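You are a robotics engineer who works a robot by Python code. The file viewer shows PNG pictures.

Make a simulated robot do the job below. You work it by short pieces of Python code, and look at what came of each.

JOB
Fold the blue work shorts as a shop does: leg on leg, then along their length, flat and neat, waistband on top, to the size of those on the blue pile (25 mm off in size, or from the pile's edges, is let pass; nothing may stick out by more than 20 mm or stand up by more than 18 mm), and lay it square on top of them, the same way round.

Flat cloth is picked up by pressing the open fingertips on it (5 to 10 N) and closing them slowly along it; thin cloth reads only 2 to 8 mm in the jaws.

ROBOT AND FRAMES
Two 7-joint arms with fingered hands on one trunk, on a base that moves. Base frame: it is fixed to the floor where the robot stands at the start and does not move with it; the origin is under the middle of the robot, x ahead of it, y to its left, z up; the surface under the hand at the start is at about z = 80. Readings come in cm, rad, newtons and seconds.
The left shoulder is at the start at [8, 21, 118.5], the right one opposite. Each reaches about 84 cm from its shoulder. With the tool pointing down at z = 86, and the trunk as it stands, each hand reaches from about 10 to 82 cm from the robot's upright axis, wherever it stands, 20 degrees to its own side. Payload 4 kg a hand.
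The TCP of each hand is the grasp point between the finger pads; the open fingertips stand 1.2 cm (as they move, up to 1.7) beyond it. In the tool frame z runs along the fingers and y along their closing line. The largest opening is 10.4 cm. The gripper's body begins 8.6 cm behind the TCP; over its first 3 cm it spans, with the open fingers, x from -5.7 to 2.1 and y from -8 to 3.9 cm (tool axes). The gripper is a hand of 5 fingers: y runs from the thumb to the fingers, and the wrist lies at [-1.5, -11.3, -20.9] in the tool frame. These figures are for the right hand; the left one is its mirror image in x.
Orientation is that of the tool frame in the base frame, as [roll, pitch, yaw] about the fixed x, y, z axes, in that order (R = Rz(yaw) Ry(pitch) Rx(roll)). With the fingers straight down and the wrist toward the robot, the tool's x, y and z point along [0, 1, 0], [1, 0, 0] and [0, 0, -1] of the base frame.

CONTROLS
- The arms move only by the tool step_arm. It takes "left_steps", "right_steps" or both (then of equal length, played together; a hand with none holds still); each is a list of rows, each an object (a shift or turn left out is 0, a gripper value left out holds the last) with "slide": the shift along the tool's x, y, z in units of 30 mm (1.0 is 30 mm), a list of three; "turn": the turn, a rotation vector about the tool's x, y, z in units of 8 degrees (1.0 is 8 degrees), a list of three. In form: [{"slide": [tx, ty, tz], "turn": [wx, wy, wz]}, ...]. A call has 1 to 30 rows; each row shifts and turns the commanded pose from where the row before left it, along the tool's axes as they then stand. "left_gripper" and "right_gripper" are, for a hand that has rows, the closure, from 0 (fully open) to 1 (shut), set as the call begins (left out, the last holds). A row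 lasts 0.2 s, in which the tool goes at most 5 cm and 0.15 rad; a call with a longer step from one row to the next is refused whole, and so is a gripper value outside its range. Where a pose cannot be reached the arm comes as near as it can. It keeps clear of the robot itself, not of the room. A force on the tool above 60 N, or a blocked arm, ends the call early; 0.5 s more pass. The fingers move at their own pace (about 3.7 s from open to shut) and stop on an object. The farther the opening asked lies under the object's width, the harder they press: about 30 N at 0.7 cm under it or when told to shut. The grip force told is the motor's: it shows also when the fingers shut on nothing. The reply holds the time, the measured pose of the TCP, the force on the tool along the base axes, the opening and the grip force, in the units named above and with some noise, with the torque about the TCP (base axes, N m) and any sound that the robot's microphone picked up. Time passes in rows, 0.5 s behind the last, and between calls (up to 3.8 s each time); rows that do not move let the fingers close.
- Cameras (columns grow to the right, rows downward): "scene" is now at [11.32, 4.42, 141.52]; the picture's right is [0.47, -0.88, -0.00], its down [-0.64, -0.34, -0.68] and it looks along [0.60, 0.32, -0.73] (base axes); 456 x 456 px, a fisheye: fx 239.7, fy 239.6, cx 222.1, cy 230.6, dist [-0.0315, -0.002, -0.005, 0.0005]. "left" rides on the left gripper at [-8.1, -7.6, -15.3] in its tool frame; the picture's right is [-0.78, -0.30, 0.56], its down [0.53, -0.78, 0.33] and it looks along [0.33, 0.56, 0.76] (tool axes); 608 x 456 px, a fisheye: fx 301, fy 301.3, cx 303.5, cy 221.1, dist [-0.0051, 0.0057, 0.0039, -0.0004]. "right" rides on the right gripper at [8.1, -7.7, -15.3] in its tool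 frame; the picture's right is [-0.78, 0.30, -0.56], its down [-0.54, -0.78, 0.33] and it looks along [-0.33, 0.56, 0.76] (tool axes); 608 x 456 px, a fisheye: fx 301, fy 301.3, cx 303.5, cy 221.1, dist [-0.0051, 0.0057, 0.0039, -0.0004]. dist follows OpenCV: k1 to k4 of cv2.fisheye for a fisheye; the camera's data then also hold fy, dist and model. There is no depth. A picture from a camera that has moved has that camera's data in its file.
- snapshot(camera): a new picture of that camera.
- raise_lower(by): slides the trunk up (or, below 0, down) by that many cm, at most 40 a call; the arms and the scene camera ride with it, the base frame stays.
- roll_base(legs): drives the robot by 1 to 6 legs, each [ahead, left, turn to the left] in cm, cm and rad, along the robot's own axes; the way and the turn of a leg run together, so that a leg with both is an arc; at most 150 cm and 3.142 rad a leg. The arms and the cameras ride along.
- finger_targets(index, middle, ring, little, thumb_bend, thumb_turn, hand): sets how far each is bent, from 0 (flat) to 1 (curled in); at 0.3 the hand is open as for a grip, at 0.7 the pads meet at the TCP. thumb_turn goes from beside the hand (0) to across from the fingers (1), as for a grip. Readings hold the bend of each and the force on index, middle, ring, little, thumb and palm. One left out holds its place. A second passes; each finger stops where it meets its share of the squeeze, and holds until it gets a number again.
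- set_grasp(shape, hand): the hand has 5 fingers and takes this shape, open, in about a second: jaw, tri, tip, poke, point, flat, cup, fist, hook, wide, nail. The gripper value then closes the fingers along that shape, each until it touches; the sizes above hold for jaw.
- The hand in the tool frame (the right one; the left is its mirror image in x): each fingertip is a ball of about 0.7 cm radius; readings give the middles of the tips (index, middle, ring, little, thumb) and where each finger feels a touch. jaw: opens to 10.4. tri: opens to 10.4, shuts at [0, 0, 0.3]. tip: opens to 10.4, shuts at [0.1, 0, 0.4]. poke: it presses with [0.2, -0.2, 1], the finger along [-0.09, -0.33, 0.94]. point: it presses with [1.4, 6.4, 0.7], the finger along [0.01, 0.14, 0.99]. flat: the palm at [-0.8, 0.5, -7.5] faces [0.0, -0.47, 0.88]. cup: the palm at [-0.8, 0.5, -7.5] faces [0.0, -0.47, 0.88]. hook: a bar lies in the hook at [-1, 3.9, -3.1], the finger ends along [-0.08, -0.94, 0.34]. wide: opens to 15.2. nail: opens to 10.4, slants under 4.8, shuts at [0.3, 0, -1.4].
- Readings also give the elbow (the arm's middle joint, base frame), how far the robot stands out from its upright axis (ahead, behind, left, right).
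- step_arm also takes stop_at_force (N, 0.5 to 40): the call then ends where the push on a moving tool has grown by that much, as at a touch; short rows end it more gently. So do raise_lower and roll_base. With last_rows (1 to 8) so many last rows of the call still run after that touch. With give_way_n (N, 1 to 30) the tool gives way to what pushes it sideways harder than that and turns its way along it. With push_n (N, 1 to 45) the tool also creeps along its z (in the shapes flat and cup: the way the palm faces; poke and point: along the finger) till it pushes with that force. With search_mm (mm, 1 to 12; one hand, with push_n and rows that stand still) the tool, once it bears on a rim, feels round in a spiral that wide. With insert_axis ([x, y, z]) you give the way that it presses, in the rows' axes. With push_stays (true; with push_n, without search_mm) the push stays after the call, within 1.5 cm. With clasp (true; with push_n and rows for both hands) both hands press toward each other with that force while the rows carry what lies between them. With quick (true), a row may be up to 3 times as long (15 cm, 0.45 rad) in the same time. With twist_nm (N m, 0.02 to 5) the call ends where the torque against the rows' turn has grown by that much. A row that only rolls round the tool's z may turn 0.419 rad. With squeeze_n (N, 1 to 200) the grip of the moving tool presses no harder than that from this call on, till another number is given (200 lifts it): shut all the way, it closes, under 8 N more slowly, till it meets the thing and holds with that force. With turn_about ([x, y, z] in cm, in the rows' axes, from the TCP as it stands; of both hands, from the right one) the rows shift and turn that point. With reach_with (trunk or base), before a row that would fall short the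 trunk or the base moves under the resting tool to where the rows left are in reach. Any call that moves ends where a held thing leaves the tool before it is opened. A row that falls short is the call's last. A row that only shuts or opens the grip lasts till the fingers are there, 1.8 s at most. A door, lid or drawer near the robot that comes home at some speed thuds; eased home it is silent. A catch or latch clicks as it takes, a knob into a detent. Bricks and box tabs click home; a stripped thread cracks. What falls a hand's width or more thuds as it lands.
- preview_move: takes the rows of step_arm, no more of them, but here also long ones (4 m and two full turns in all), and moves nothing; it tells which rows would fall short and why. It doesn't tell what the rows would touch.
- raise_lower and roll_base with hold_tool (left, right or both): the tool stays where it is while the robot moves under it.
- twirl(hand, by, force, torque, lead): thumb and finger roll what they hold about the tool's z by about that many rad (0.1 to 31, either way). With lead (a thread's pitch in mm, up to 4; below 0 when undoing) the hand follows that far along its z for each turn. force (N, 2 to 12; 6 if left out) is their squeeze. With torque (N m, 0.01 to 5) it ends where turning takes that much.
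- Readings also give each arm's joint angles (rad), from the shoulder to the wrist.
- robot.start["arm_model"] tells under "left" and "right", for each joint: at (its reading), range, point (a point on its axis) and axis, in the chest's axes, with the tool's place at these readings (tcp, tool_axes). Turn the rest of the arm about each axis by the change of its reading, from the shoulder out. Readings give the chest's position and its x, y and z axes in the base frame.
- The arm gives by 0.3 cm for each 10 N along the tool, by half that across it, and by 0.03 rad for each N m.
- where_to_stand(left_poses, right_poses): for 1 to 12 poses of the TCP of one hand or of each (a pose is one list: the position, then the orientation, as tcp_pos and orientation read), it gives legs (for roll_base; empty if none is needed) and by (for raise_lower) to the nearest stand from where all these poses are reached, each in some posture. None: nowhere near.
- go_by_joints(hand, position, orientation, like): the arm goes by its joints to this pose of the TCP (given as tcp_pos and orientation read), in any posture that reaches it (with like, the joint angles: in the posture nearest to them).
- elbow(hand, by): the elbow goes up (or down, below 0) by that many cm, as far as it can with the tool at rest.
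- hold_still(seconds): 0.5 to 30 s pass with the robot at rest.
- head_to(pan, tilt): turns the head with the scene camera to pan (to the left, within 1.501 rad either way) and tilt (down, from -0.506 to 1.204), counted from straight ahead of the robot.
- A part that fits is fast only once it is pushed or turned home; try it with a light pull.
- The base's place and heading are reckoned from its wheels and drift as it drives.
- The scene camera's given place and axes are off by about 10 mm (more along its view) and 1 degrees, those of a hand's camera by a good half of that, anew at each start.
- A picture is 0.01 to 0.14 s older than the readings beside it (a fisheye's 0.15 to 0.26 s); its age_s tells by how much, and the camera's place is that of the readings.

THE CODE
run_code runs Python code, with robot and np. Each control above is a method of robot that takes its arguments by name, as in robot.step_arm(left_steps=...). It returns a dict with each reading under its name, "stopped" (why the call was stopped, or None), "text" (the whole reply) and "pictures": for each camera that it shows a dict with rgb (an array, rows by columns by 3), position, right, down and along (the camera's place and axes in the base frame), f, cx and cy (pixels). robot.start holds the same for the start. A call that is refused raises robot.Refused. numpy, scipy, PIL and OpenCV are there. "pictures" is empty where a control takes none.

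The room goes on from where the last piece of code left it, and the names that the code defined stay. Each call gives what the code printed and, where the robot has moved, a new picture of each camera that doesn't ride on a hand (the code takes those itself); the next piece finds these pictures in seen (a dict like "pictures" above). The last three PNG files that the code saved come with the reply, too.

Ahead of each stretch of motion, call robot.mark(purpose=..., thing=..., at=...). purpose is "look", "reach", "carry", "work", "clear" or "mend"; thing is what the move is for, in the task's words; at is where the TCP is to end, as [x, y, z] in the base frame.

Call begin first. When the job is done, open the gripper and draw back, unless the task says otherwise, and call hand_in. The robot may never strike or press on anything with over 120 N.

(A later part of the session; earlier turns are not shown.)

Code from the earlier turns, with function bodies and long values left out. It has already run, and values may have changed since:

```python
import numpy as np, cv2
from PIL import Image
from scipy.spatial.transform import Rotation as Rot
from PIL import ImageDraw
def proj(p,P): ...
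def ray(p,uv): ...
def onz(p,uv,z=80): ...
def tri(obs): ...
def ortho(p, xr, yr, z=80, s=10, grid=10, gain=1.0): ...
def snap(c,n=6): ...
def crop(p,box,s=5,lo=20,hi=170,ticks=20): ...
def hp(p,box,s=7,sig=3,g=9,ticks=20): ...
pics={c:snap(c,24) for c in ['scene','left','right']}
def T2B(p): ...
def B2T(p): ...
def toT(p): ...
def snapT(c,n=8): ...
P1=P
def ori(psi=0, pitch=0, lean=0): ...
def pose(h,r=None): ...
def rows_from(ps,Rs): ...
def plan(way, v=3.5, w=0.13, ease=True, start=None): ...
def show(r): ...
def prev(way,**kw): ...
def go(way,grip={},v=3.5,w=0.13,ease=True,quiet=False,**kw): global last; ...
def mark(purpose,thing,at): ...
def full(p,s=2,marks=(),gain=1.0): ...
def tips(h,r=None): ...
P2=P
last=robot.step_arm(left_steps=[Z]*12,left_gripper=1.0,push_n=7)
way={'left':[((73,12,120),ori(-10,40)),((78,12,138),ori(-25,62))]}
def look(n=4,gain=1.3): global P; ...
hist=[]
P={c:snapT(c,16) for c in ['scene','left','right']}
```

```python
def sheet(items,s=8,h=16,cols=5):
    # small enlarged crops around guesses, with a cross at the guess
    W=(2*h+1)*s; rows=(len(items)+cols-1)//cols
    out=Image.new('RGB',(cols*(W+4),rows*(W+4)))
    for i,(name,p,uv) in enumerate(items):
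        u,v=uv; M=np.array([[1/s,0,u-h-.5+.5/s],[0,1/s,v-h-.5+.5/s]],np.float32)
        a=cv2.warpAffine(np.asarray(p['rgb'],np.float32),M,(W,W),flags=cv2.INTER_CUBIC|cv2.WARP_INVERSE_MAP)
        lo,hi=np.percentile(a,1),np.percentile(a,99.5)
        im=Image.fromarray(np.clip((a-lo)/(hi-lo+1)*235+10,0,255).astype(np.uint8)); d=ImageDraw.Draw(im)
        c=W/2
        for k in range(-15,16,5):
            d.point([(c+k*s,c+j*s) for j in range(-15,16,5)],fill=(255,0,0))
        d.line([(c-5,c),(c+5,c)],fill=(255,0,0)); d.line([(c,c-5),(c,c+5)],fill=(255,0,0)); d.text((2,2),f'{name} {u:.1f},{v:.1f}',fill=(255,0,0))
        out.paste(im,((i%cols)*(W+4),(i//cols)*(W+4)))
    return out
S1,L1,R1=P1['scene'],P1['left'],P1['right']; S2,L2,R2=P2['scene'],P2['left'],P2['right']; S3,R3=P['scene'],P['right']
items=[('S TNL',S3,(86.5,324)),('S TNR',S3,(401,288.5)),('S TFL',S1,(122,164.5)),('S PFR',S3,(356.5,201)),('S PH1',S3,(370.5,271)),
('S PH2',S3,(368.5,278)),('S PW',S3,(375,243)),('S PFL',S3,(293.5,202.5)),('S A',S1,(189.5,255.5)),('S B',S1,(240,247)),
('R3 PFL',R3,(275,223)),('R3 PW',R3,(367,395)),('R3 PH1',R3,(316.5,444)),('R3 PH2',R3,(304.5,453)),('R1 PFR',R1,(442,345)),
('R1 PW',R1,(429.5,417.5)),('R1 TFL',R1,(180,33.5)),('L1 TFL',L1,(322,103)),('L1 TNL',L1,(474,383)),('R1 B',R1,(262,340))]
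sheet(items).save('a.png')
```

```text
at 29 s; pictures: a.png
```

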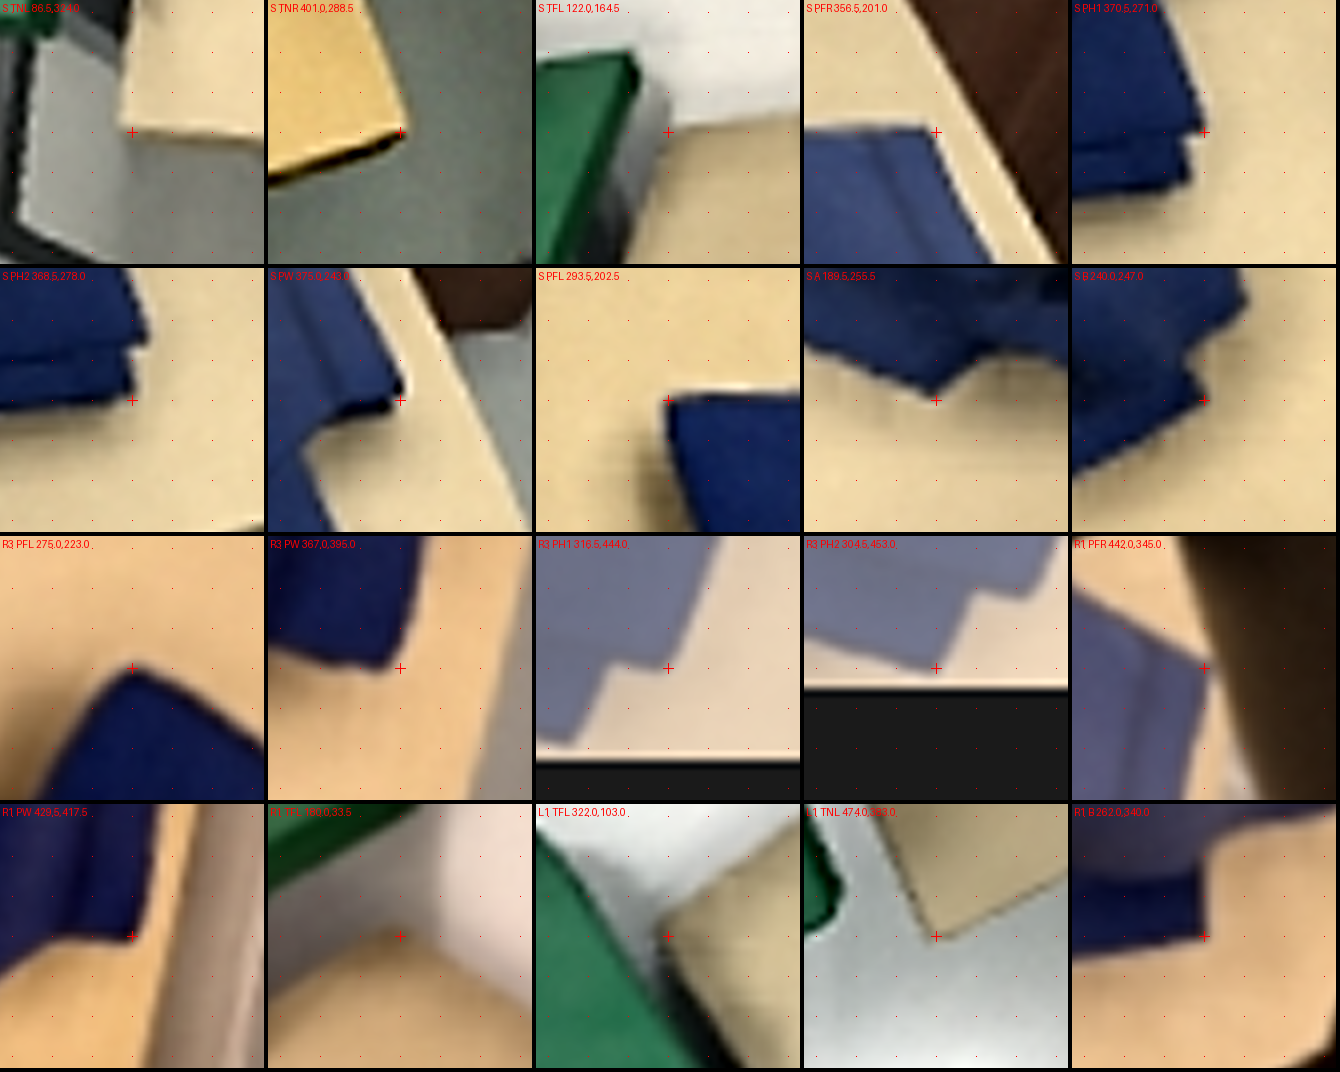

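```python
from scipy.optimize import least_squares
S0,L0,R0c=[toT(pics[c]) for c in ('scene','left','right')]
obs=[('s',S3,0,'TNL',(85,323.5)),('s',S3,0,'TNR',(401.7,287.8)),('s',S1,0,'TFL',(122.3,164.3)),('s',S3,0,'PFR',(355.7,200.5)),('s',S3,0,'PH1',(370.7,271)),
('s',S3,0,'PH2',(368.7,277.3)),('s',S3,0,'PW',(375.5,241.7)),('s',S3,0,'PFL',(293.2,201.8)),('s',S1,0,'A',(189.5,255.3)),('s',S1,0,'B',(240.3,247)),
('r',R3,0,'PFL',(275,222.3)),('r',R3,0,'PW',(366,395.3)),('r',R3,0,'PH1',(316.3,444.4)),('r',R3,0,'PH2',(304.7,453.8)),('r',R1,0,'PFR',(442.5,344.7)),('r',R1,0,'PW',(429.7,418)),
('r',R1,0,'TFL',(180,32.5)),('l',L1,0,'TFL',(320.5,101)),('l',L1,0,'TNL',(473.3,383.7)),('r',R1,0,'B',(262,340)),('r',R1,0,'A',(169,301.8)),('l',L1,0,'A',(565,166.5)),
('r',R1,0,'K',(203.5,194.3)),('l',L1,0,'K',(489,108)),('r',R2,0,'A',(13.2,177.3)),('r',R2,0,'B',(100.3,230.5)),('l',L2,0,'A',(351,340)),('l',L2,0,'B',(539.3,446.3)),
('l',L0,1,'A',(420.7,177)),('r',R0c,1,'A',(98,145.8)),('s',S0,1,'A',(230,231.2)),('l',L0,1,'B',(457.3,113)),('r',R0c,1,'B',(186.7,160.7)),('s',S0,1,'B',(273.2,231)),
('l',L0,1,'TNL',(393.3,392.5)),('s',S0,1,'TNL',(128,274.3)),('s',S0,1,'TNR',(411,287)),('s',S0,1,'PFR',(375.3,211)),('s',S0,1,'PH1',(383,266)),('s',S0,1,'PW',(389.3,244.5)),('r',R0c,1,'PFL',(297,127.5)),('l',L0,1,'K',(344.8,151))]
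X0={'TNL':(47.7,33,80.2),'TNR':(47.7,-66,80.2),'TFL':(118,33,80.2),'PFR':(85.5,-61,82),'PH1':(56,-54,82),'PH2':(54,-53,81),'PW':(66,-61,82),'PFL':(85.5,-35,82.5),'A':(68.5,1.6,80.7),'B':(69.7,-13.5,80.7),'K':(86,5,81)}
names=list(X0)
def corr(p,c,base=None):
    M=np.stack([p['right'],p['down'],p['along']],1); U_,_,V_=np.linalg.svd(M); M=U_@V_
    pos=p['position']+M@c[3:]; M=M@Rot.from_rotvec(c[:3]).as_matrix()
    if base is not None:
        Q=Rot.from_euler('z',base[2]).as_matrix(); M=Q@M; pos=Q@pos+np.r_[base[:2],0]
    q=dict(p); q.update(position=pos,right=M[:,0],down=M[:,1],along=M[:,2]); return q
def res(x,rep=False):
    C={'s':x[:6],'l':x[6:12],'r':x[12:18]}; b=x[18:21]; X=dict(zip(names,x[21:].reshape(-1,3))); r=[]
    for cam,p,fb,n,uv in obs:
        e=proj(corr(p,C[cam],b if fb else None),X[n])-uv; r+=list(e/0.8)
        if rep: print(cam,fb,n,np.round(e,1))
    r+=list(C['s']/np.array([.015]*3+[.8,.8,1.5]))
    for c in 'lr': r+=list(C[c]/np.array([.008]*3+[.45,.45,.8]))
    r+=list(b/np.array([1,1,.01]))
    for n in ('TNL','TNR','TFL'): r.append((X[n][2]-80.15)/0.15)
    return np.array(r)
x0=np.r_[np.zeros(21),np.array([X0[n] for n in names]).ravel()]
sol=least_squares(res,x0,loss='soft_l1'); res(sol.x,True)
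CAL={'scene':sol.x[:6],'left':sol.x[6:12],'right':sol.x[12:18]}
for c in CAL: print(c,np.round(np.degrees(CAL[c][:3]),2),np.round(CAL[c][3:],2))
print(np.round(sol.x[18:21],3)); XF=dict(zip(names,sol.x[21:].reshape(-1,3)))
for n in names: print(n,np.round(XF[n],2))
def snapT(c,n=8): return corr(toT(snap(c,n)),CAL[c])
P={c:snapT(c,12) for c in ['scene','left','right']}
for s_ in [(182,212),(184,209)]: print(tri([(P['scene'],s_),(P['right'],(87.5,86.5))]))
print(tri([(P['scene'],(176,168)),(P['right'],(103,5))]))
full(P['scene'],marks=list(tips('left'))+list(tips('right')),s=3).save('a.png')
```

```text
s 0 TNL [ 0.5 -0.1]
s 0 TNR [ 0.2 -0.1]
s 0 TFL [-0.1 -0. ]
s 0 PFR [-0.1  0.2]
s 0 PH1 [-0.1 -0.3]
s 0 PH2 [ 0.3 -0.1]
s 0 PW [-0.2 -0.1]
s 0 PFL [0.1 0.5]
s 0 A [-0.7 -0.5]
s 0 B [-0.1 -0.5]
r 0 PFL [0.1 0.2]
r 0 PW [ 0.1 -0.1]
r 0 PH1 [-0.   0.1]
r 0 PH2 [-0.1 -0.1]
r 0 PFR [ 0.2 -0.1]
r 0 PW [-0.1  0.2]
r 0 TFL [0.1 0.2]
l 0 TFL [-0.1  0.1]
l 0 TNL [ 0.4 -0.1]
r 0 B [-0.2 -0.4]
r 0 A [-0.3  0.3]
l 0 A [0.2 0.1]
r 0 K [ 0.2 -0.3]
l 0 K [0.3 0.1]
r 0 A [ 0.3 -0.2]
r 0 B [-0.2  0.3]
l 0 A [ 0.  -0.1]
l 0 B [-0.1 -0.1]
l 1 A [ 0.1 -0.2]
r 1 A [0.  0.1]
s 1 A [0.2 0.3]
l 1 B [-0.2 -0.3]
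r 1 B [0.3 0.2]
s 1 B [0.7 0. ]
l 1 TNL [-0.5  0.3]
s 1 TNL [-0.2  0.2]
s 1 TNR [-0.2  0.1]
s 1 PFR [-0.   0.1]
s 1 PH1 [0.1 0.3]
s 1 PW [0.  0.1]
r 1 PFL [-0.2 -0.7]
l 1 K [-0.   0.3]
scene [-0.25  0.84  0.73] [ 0.48 -0.29  0.98]
left [-0.03  0.26  0.14] [-0.18 -0.1  -0.52]
right [0.01 0.44 0.34] [-0.15 -0.01  0.42]
[ 0.031  0.167 -0.002]
TNL [48.19 32.29 80.14]
TNR [ 47.36 -66.75  80.15]
TFL [118.12  31.64  80.16]
PFR [ 84.5  -61.37  82.65]
PH1 [ 55.3  -53.45  82.41]
PH2 [ 53.42 -52.18  82.01]
PW [ 65.21 -60.46  82.91]
PFL [ 84.06 -34.05  83.54]
A [68.57  1.43 80.98]
B [ 69.83 -13.69  81.29]
K [85.9  4.7 81.7]
(array([86.8918413 ,  3.69233081, 80.11616448]), [array([-0.7, -1.7]), array([-1.1,  3.7])])
(array([85.95367959,  2.65517015, 82.06763749]), [array([-0.3, -0.8]), array([-0.5,  1.8])])
(array([88.39169362,  3.2878226 , 96.48741398]), [array([0.3, 1.6]), array([ 1.8, -3.4])])
at 29 s; pictures: a.png
```

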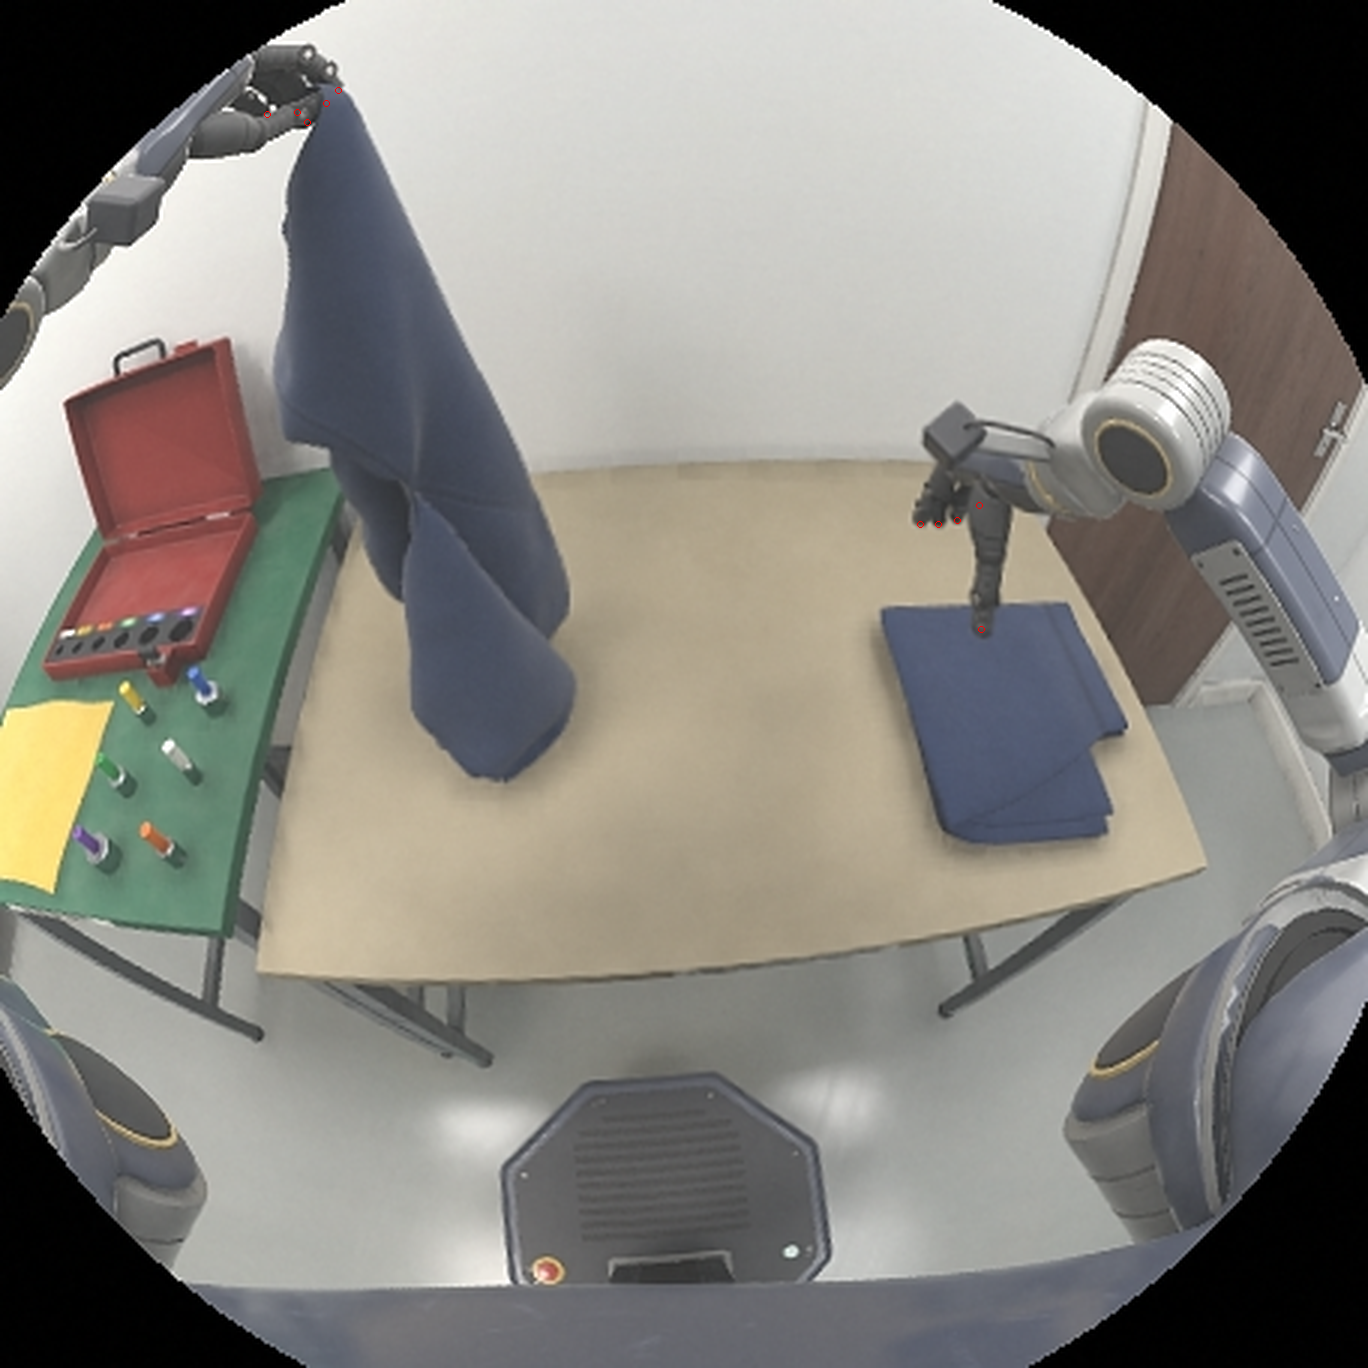

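```python
way={'left':[((75,12,146),ori(-25,66))],'right':[((78,-16,100),ori(0,0,-62))]}
prev(way)
print(np.round(ori(0,0,-62),2))
```

```text
10 rows: every row is in reach
left fingertips at the last pose, as now bent (base frame): [[66.3, 38.6, 148.4], [65.3, 40.3, 146.6], [65.9, 41.9, 147.6], [64.9, 43.6, 148.2], [65.2, 38.6, 147.6]]
right fingertips at the last pose, as now bent (base frame): [[83.5, 16.9, 100.4], [83.9, 16.3, 98.8], [84.3, 15.3, 97.5], [85.0, 13.0, 97.1], [72.8, 12.2, 99.9]]
[[ 0.    1.    0.  ]
 [ 0.47  0.    0.88]
 [ 0.88  0.   -0.47]]
at 29 s; pictures: scene
```

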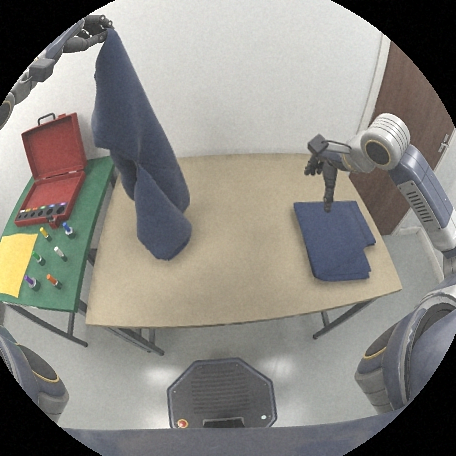

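```python
mark("reach","waistband corner of the shorts",(78,-14,100))
go({'left':[((75,12,146),ori(-25,66))],'right':[((78,-14,100),ori(0,0,-62))]},v=3)
look()
```

```text
left T [ 74.97  12.09 146.  ] y [ 0.37 -0.17  0.91] z [ 0.82 -0.39 -0.41] F [ 0.5 -0.1 -2.3] w 0.94 gf 30.5 ff [0.1, 0.1, 0.1, 0.0, 0.1, 0.0] elb [ 46.  42. 122.]
right T [ 78.   -13.97  99.98] y [ 1. -0. -0.] z [ 0.    0.88 -0.47] F [ 2.5 -1.2  0.2] w 10.36 gf 0.0 ff [0.0, 0.0, 0.1, 0.0, 0.0, 0.0] elb [ 40. -43.  98.]
t 31.9 stopped None chest [ 20.1  -3.2 118.3]
["left joints allow a turn about the tool's z of: [0.698, -0.175]", "right joints allow a turn about the tool's z of: [2.443, -1.92]"]
at 33 s; pictures: scene, a.png, b.png, c.png
```

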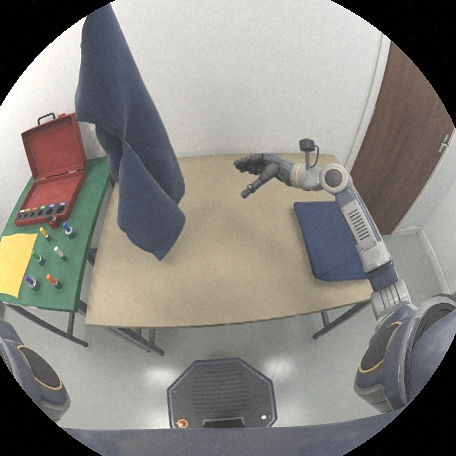

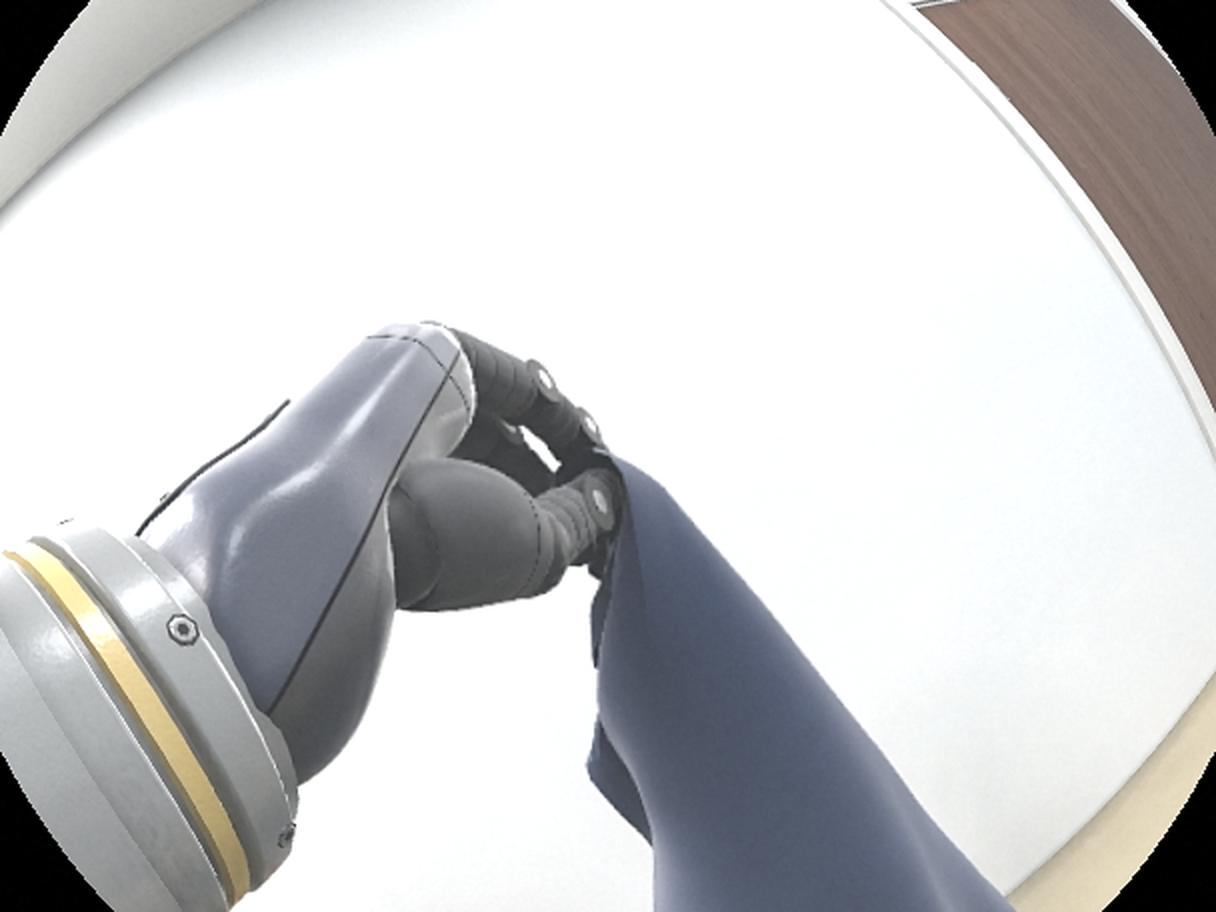

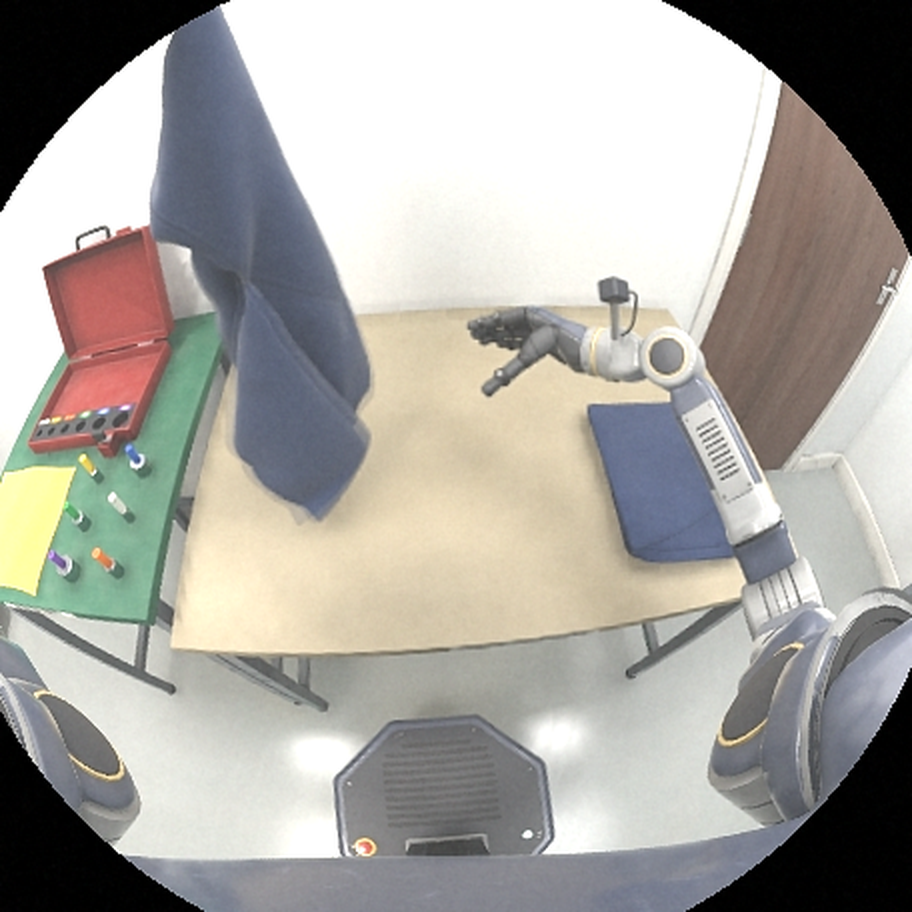

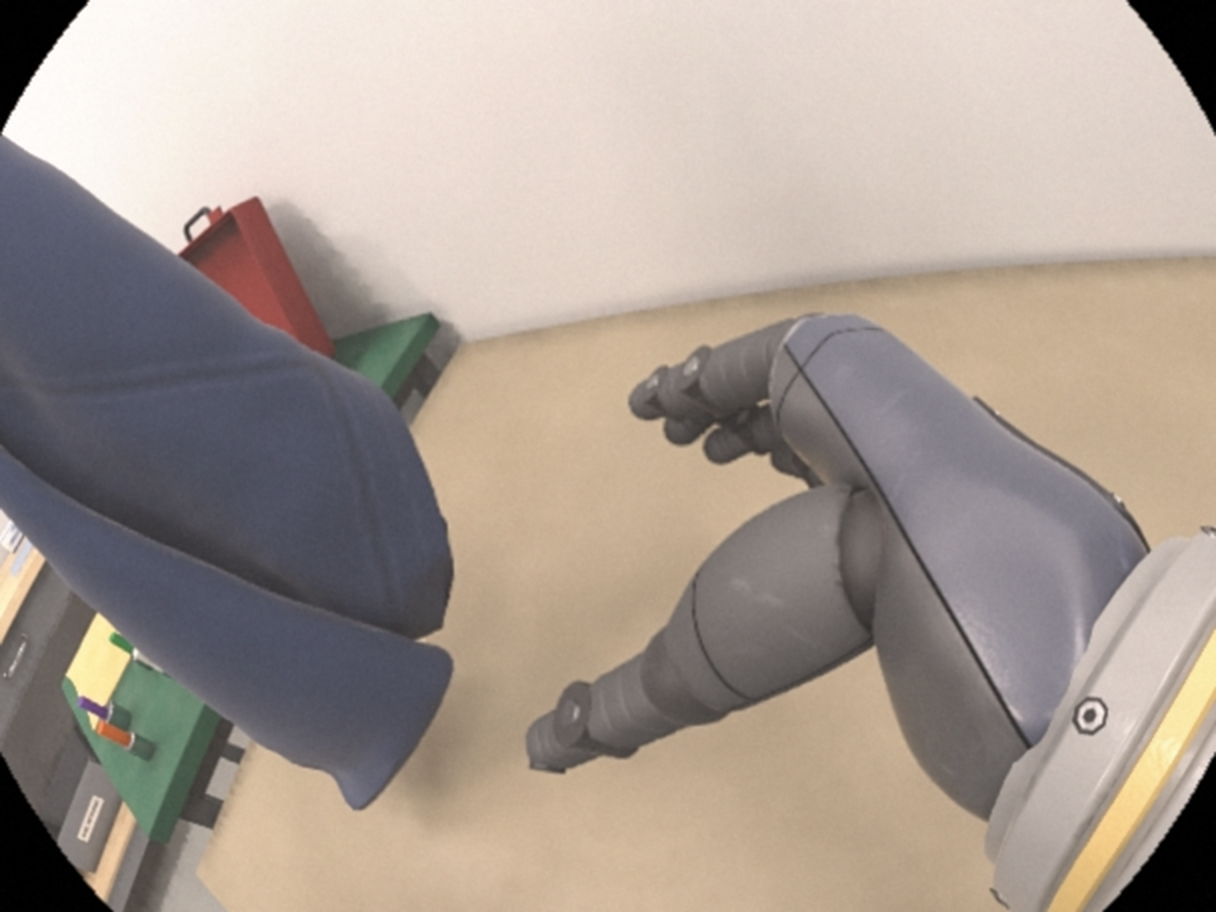

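```python
P={c:snapT(c,10) for c in ['scene','right']}; hist.append((P,last))
crop(P['scene'],(70,90,210,275),s=6,lo=20,hi=140,ticks=10).save('a.png')
crop(P['right'],(0,130,250,420),s=4,lo=30,hi=150).save('b.png')
```

```text
at 33 s; pictures: a.png, b.png
```

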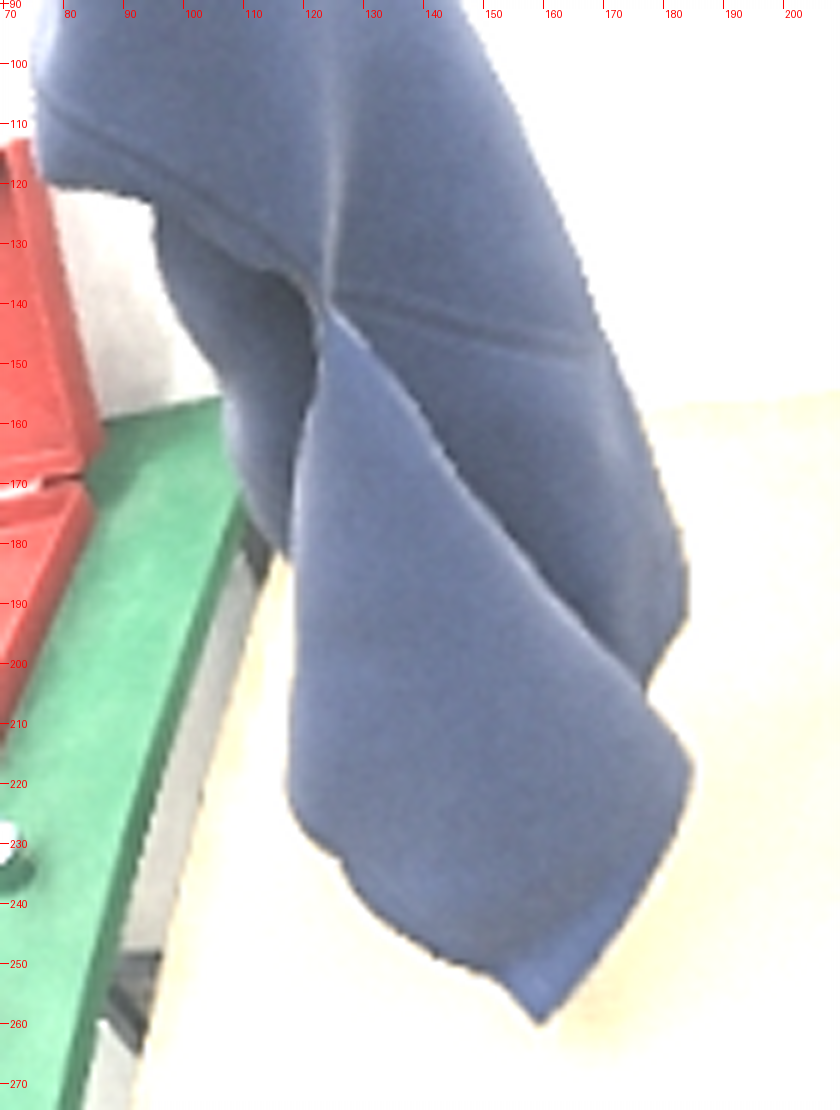

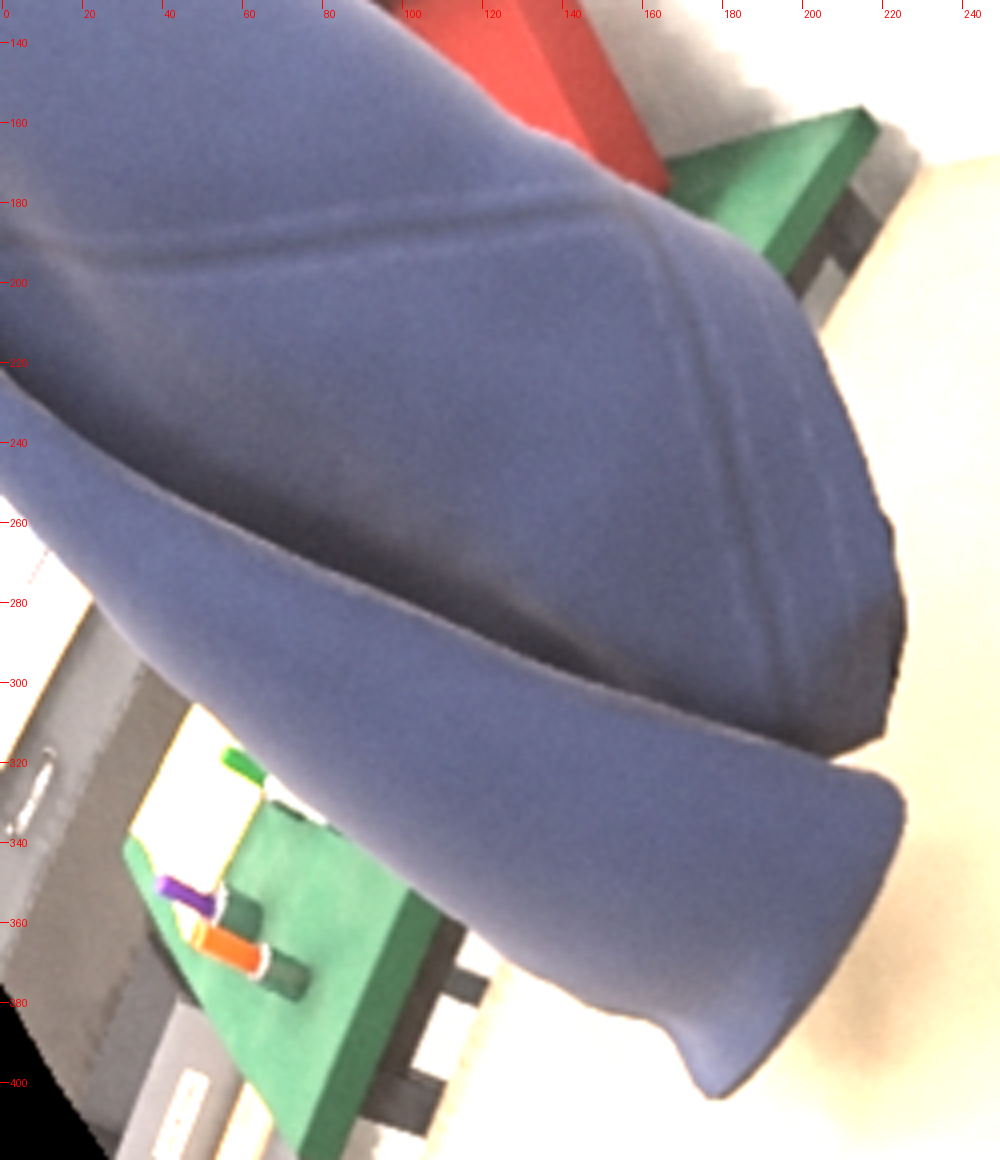

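```python
S,Rr=P['scene'],P['right']
def epi(pa,ua,pb,poly):
    # point on polyline in b that best meets the ray of ua in a
    best=None; poly=np.array(poly,float)
    for i in range(len(poly)-1):
        for t in np.linspace(0,1,40):
            ub=poly[i]*(1-t)+poly[i+1]*t; X,e=tri([(pa,ua),(pb,ub)]); c=np.abs(e).sum()
            if best is None or c<best[0]: best=(c,np.round(X,1),np.round(ub,1))
    return best
edge=[(169,145),(177,162),(182,175),(184.5,186),(184.3,192),(180,199),(177,205)]
print('W2',tri([(S,(184.3,192.5)),(Rr,(220.3,313))]), epi(Rr,(220.3,313),S,edge))
for u in [(225.5,283),(222,260),(210,225),(196,199),(207,319)]: print(u,epi(Rr,u,S,edge))
print('seam/waist',tri([(S,(168,148.5)),(Rr,(157,181))]))
print('A2',tri([(S,(159.5,260)),(Rr,(178,404))]))
print('bulge',tri([(S,(185,217)),(Rr,(225,328))]))
print('seam',epi(Rr,(40,194),S,[(124,139),(168,148.5)]))
print('band line',epi(Rr,(195,310),S,[(170,155),(176,180),(174,200)]))
```

```text
W2 (array([ 7.80938563e+01, -6.59173184e-03,  9.41584814e+01]), [array([3.8, 6. ]), array([ -9.4, -16.2])]) (np.float64(16.0), array([78.6,  3.1, 90.2]), array([177., 205.]))
(225.5, 283) (np.float64(0.0), array([81.6,  2.8, 90.5]), array([179.7, 199.6]))
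(222, 260) (np.float64(0.0), array([82.7,  1. , 94. ]), array([184.4, 187.7]))
(210, 225) (np.float64(0.0), array([85. ,  1.6, 97.4]), array([181.5, 173.7]))
(196, 199) (np.float64(0.4), array([ 86.6,   2.5, 100.1]), array([177.4, 163. ]))
(207, 319) (np.float64(16.0), array([77. ,  2.8, 91.9]), array([177., 205.]))
seam/waist (array([ 85.91642   ,   4.34170387, 104.92384772]), [array([0.2, 2.5]), array([-1.6, -6.1])])
A2 (array([65.06429012,  8.94112222, 84.64554462]), [array([0.5, 0.6]), array([-0.8, -1.3])])
bulge (array([76.38475304,  1.51292707, 88.80000198]), [array([-0.3, -0.4]), array([0.6, 1.1])])
seam (np.float64(0.2), array([ 76.4,   5.3, 112.8]), array([155.6, 145.8]))
band line (np.float64(17.1), array([77.3,  3.4, 93.6]), array([174., 200.]))
at 33 s; pictures: none, as the robot has not moved
```

```python
way={'left':[((70,9,149),ori(-100,60))],'right':[((66,-15,98),ori(0,0,-72))]}
prev(way,w=0.1)
```

```text
15 rows: every row is in reach
left fingertips at the last pose, as now bent (base frame): [[61.3, 32.7, 151.3], [62.7, 34.5, 149.6], [64.4, 34.2, 150.4], [65.7, 35.6, 151.2], [61.1, 33.9, 150.6]]
right fingertips at the last pose, as now bent (base frame): [[72.0, 13.3, 98.5], [72.3, 12.9, 96.9], [72.6, 12.1, 95.4], [73.3, 9.9, 94.6], [61.3, 8.6, 98.0]]
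at 33 s; pictures: scene
```

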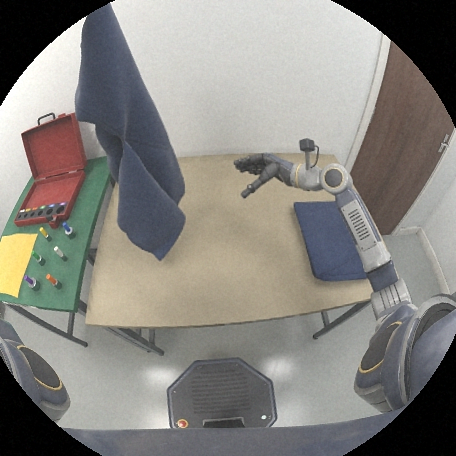

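```python
mark("reach","waistband corner of the shorts",(67,-15,98))
go({'left':[((71,9,149),ori(-100,60))],'right':[((67,-15,98),ori(0,0,-72))]},w=0.1,grip={'right':0.3})
```

```text
left T [ 71.34   9.23 148.86] y [-0.04 -0.49  0.87] z [-0.06 -0.87 -0.5 ] F [ 1.6 -0.5 -1.4] w 0.94 gf 30.2 ff [0.0, 0.0, 0.1, 0.0, 0.0, 0.0] elb [ 54.  29. 127.]
right T [ 67.46 -15.12  98.1 ] y [ 1. -0.  0.] z [ 0.    0.95 -0.32] F [1.8 1.5 0.4] w 7.28 gf 0.1 ff [0.0, 0.0, 0.0, 0.0, 0.0, 0.1] elb [ 28. -37.  91.]
t 37.0 stopped None chest [ 20.1  -3.2 118.4]
["left hand out of reach, approached as far as the arm can: row 14 (row 14: the arm would meet the robot's body; short by 0.2 cm and 0.052 rad)", "left joints allow a turn about the tool's z of: [0.0, -0.698]", "right joints allow a turn about the tool's z of: [3.142, -2.793]"]
at 37 s; pictures: scene
```

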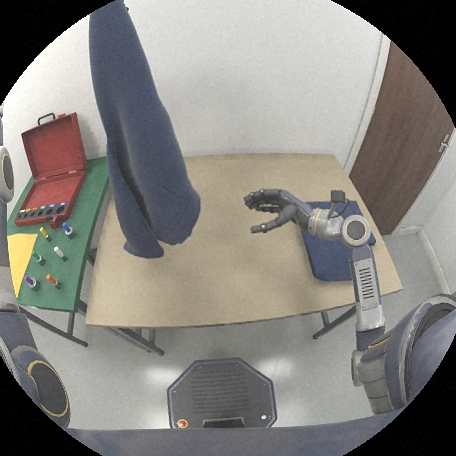

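```python
P={c:snapT(c,6) for c in ['scene','right']}; hist.append((P,last))
crop(P['scene'],(70,90,290,300),s=5,lo=20,hi=150,ticks=10).save('a.png')
crop(P['right'],(0,60,400,456),s=3,lo=30,hi=170).save('b.png')
```

```text
at 42 s; pictures: a.png, b.png
```

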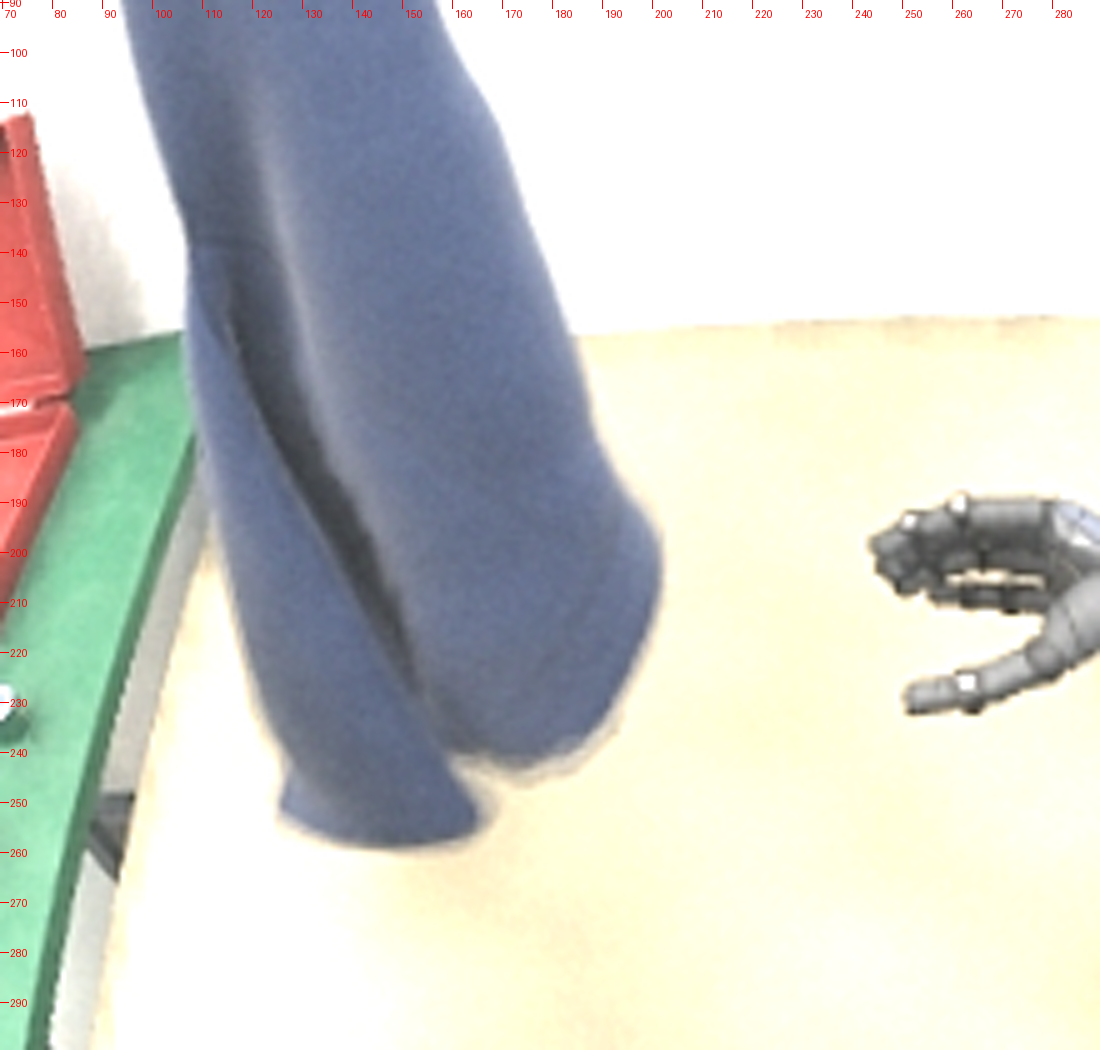

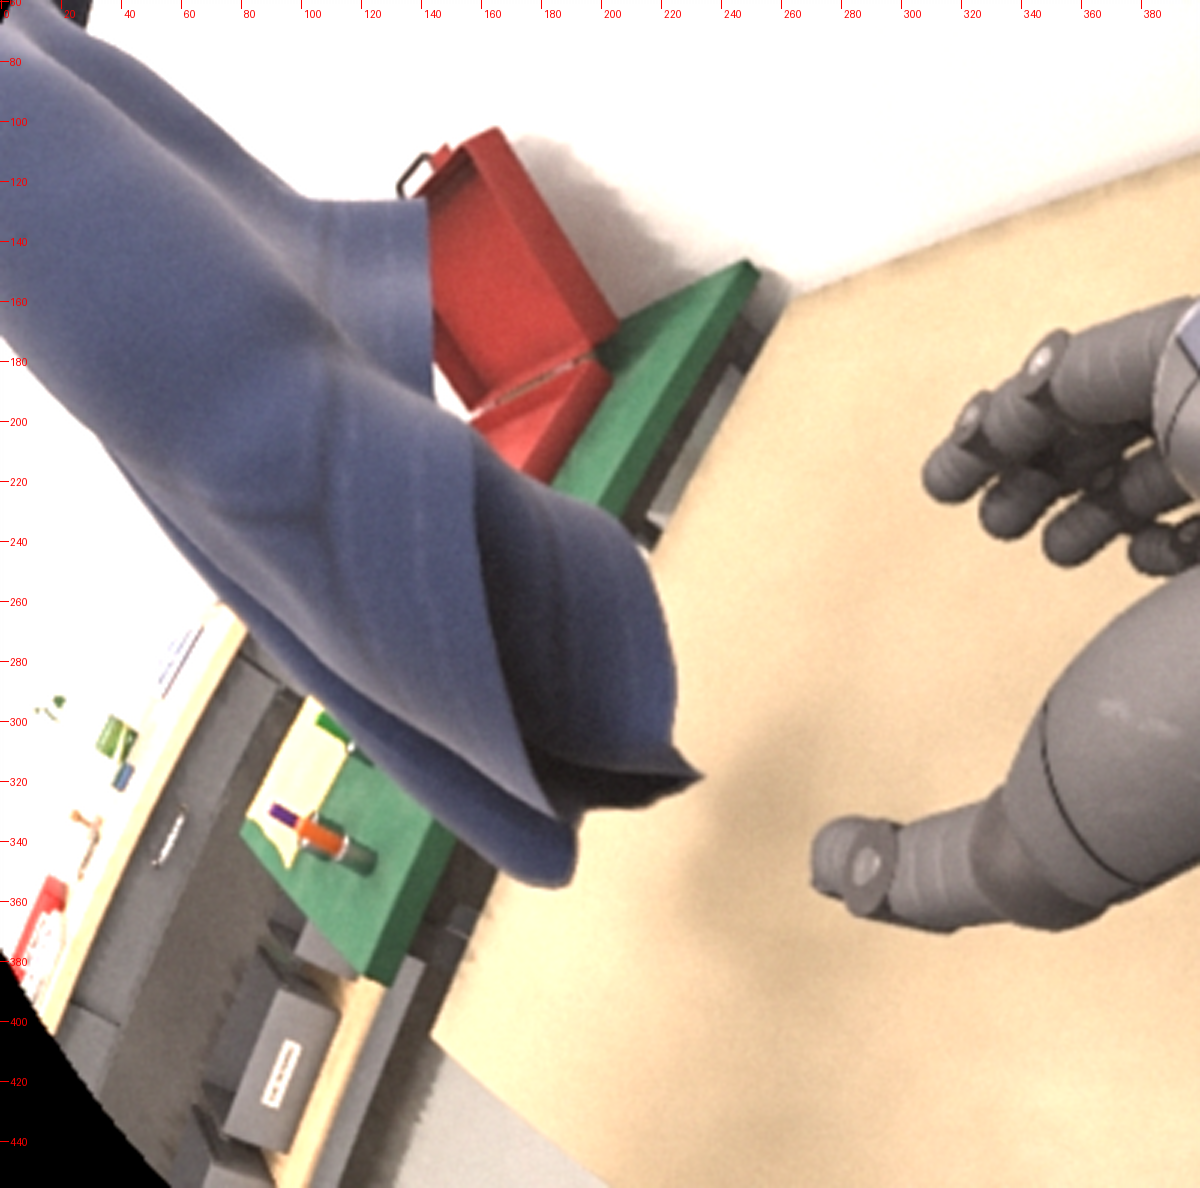

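```python
last=robot.hold_still(seconds=3)
P={c:snapT(c,2) for c in ['scene','right']}; hist.append((P,last))
crop(P['scene'],(70,90,290,300),s=5,lo=20,hi=150,ticks=10).save('a.png')
crop(P['right'],(0,60,400,456),s=3,lo=30,hi=170).save('b.png')
```

```text
at 48 s; pictures: scene, a.png, b.png
```

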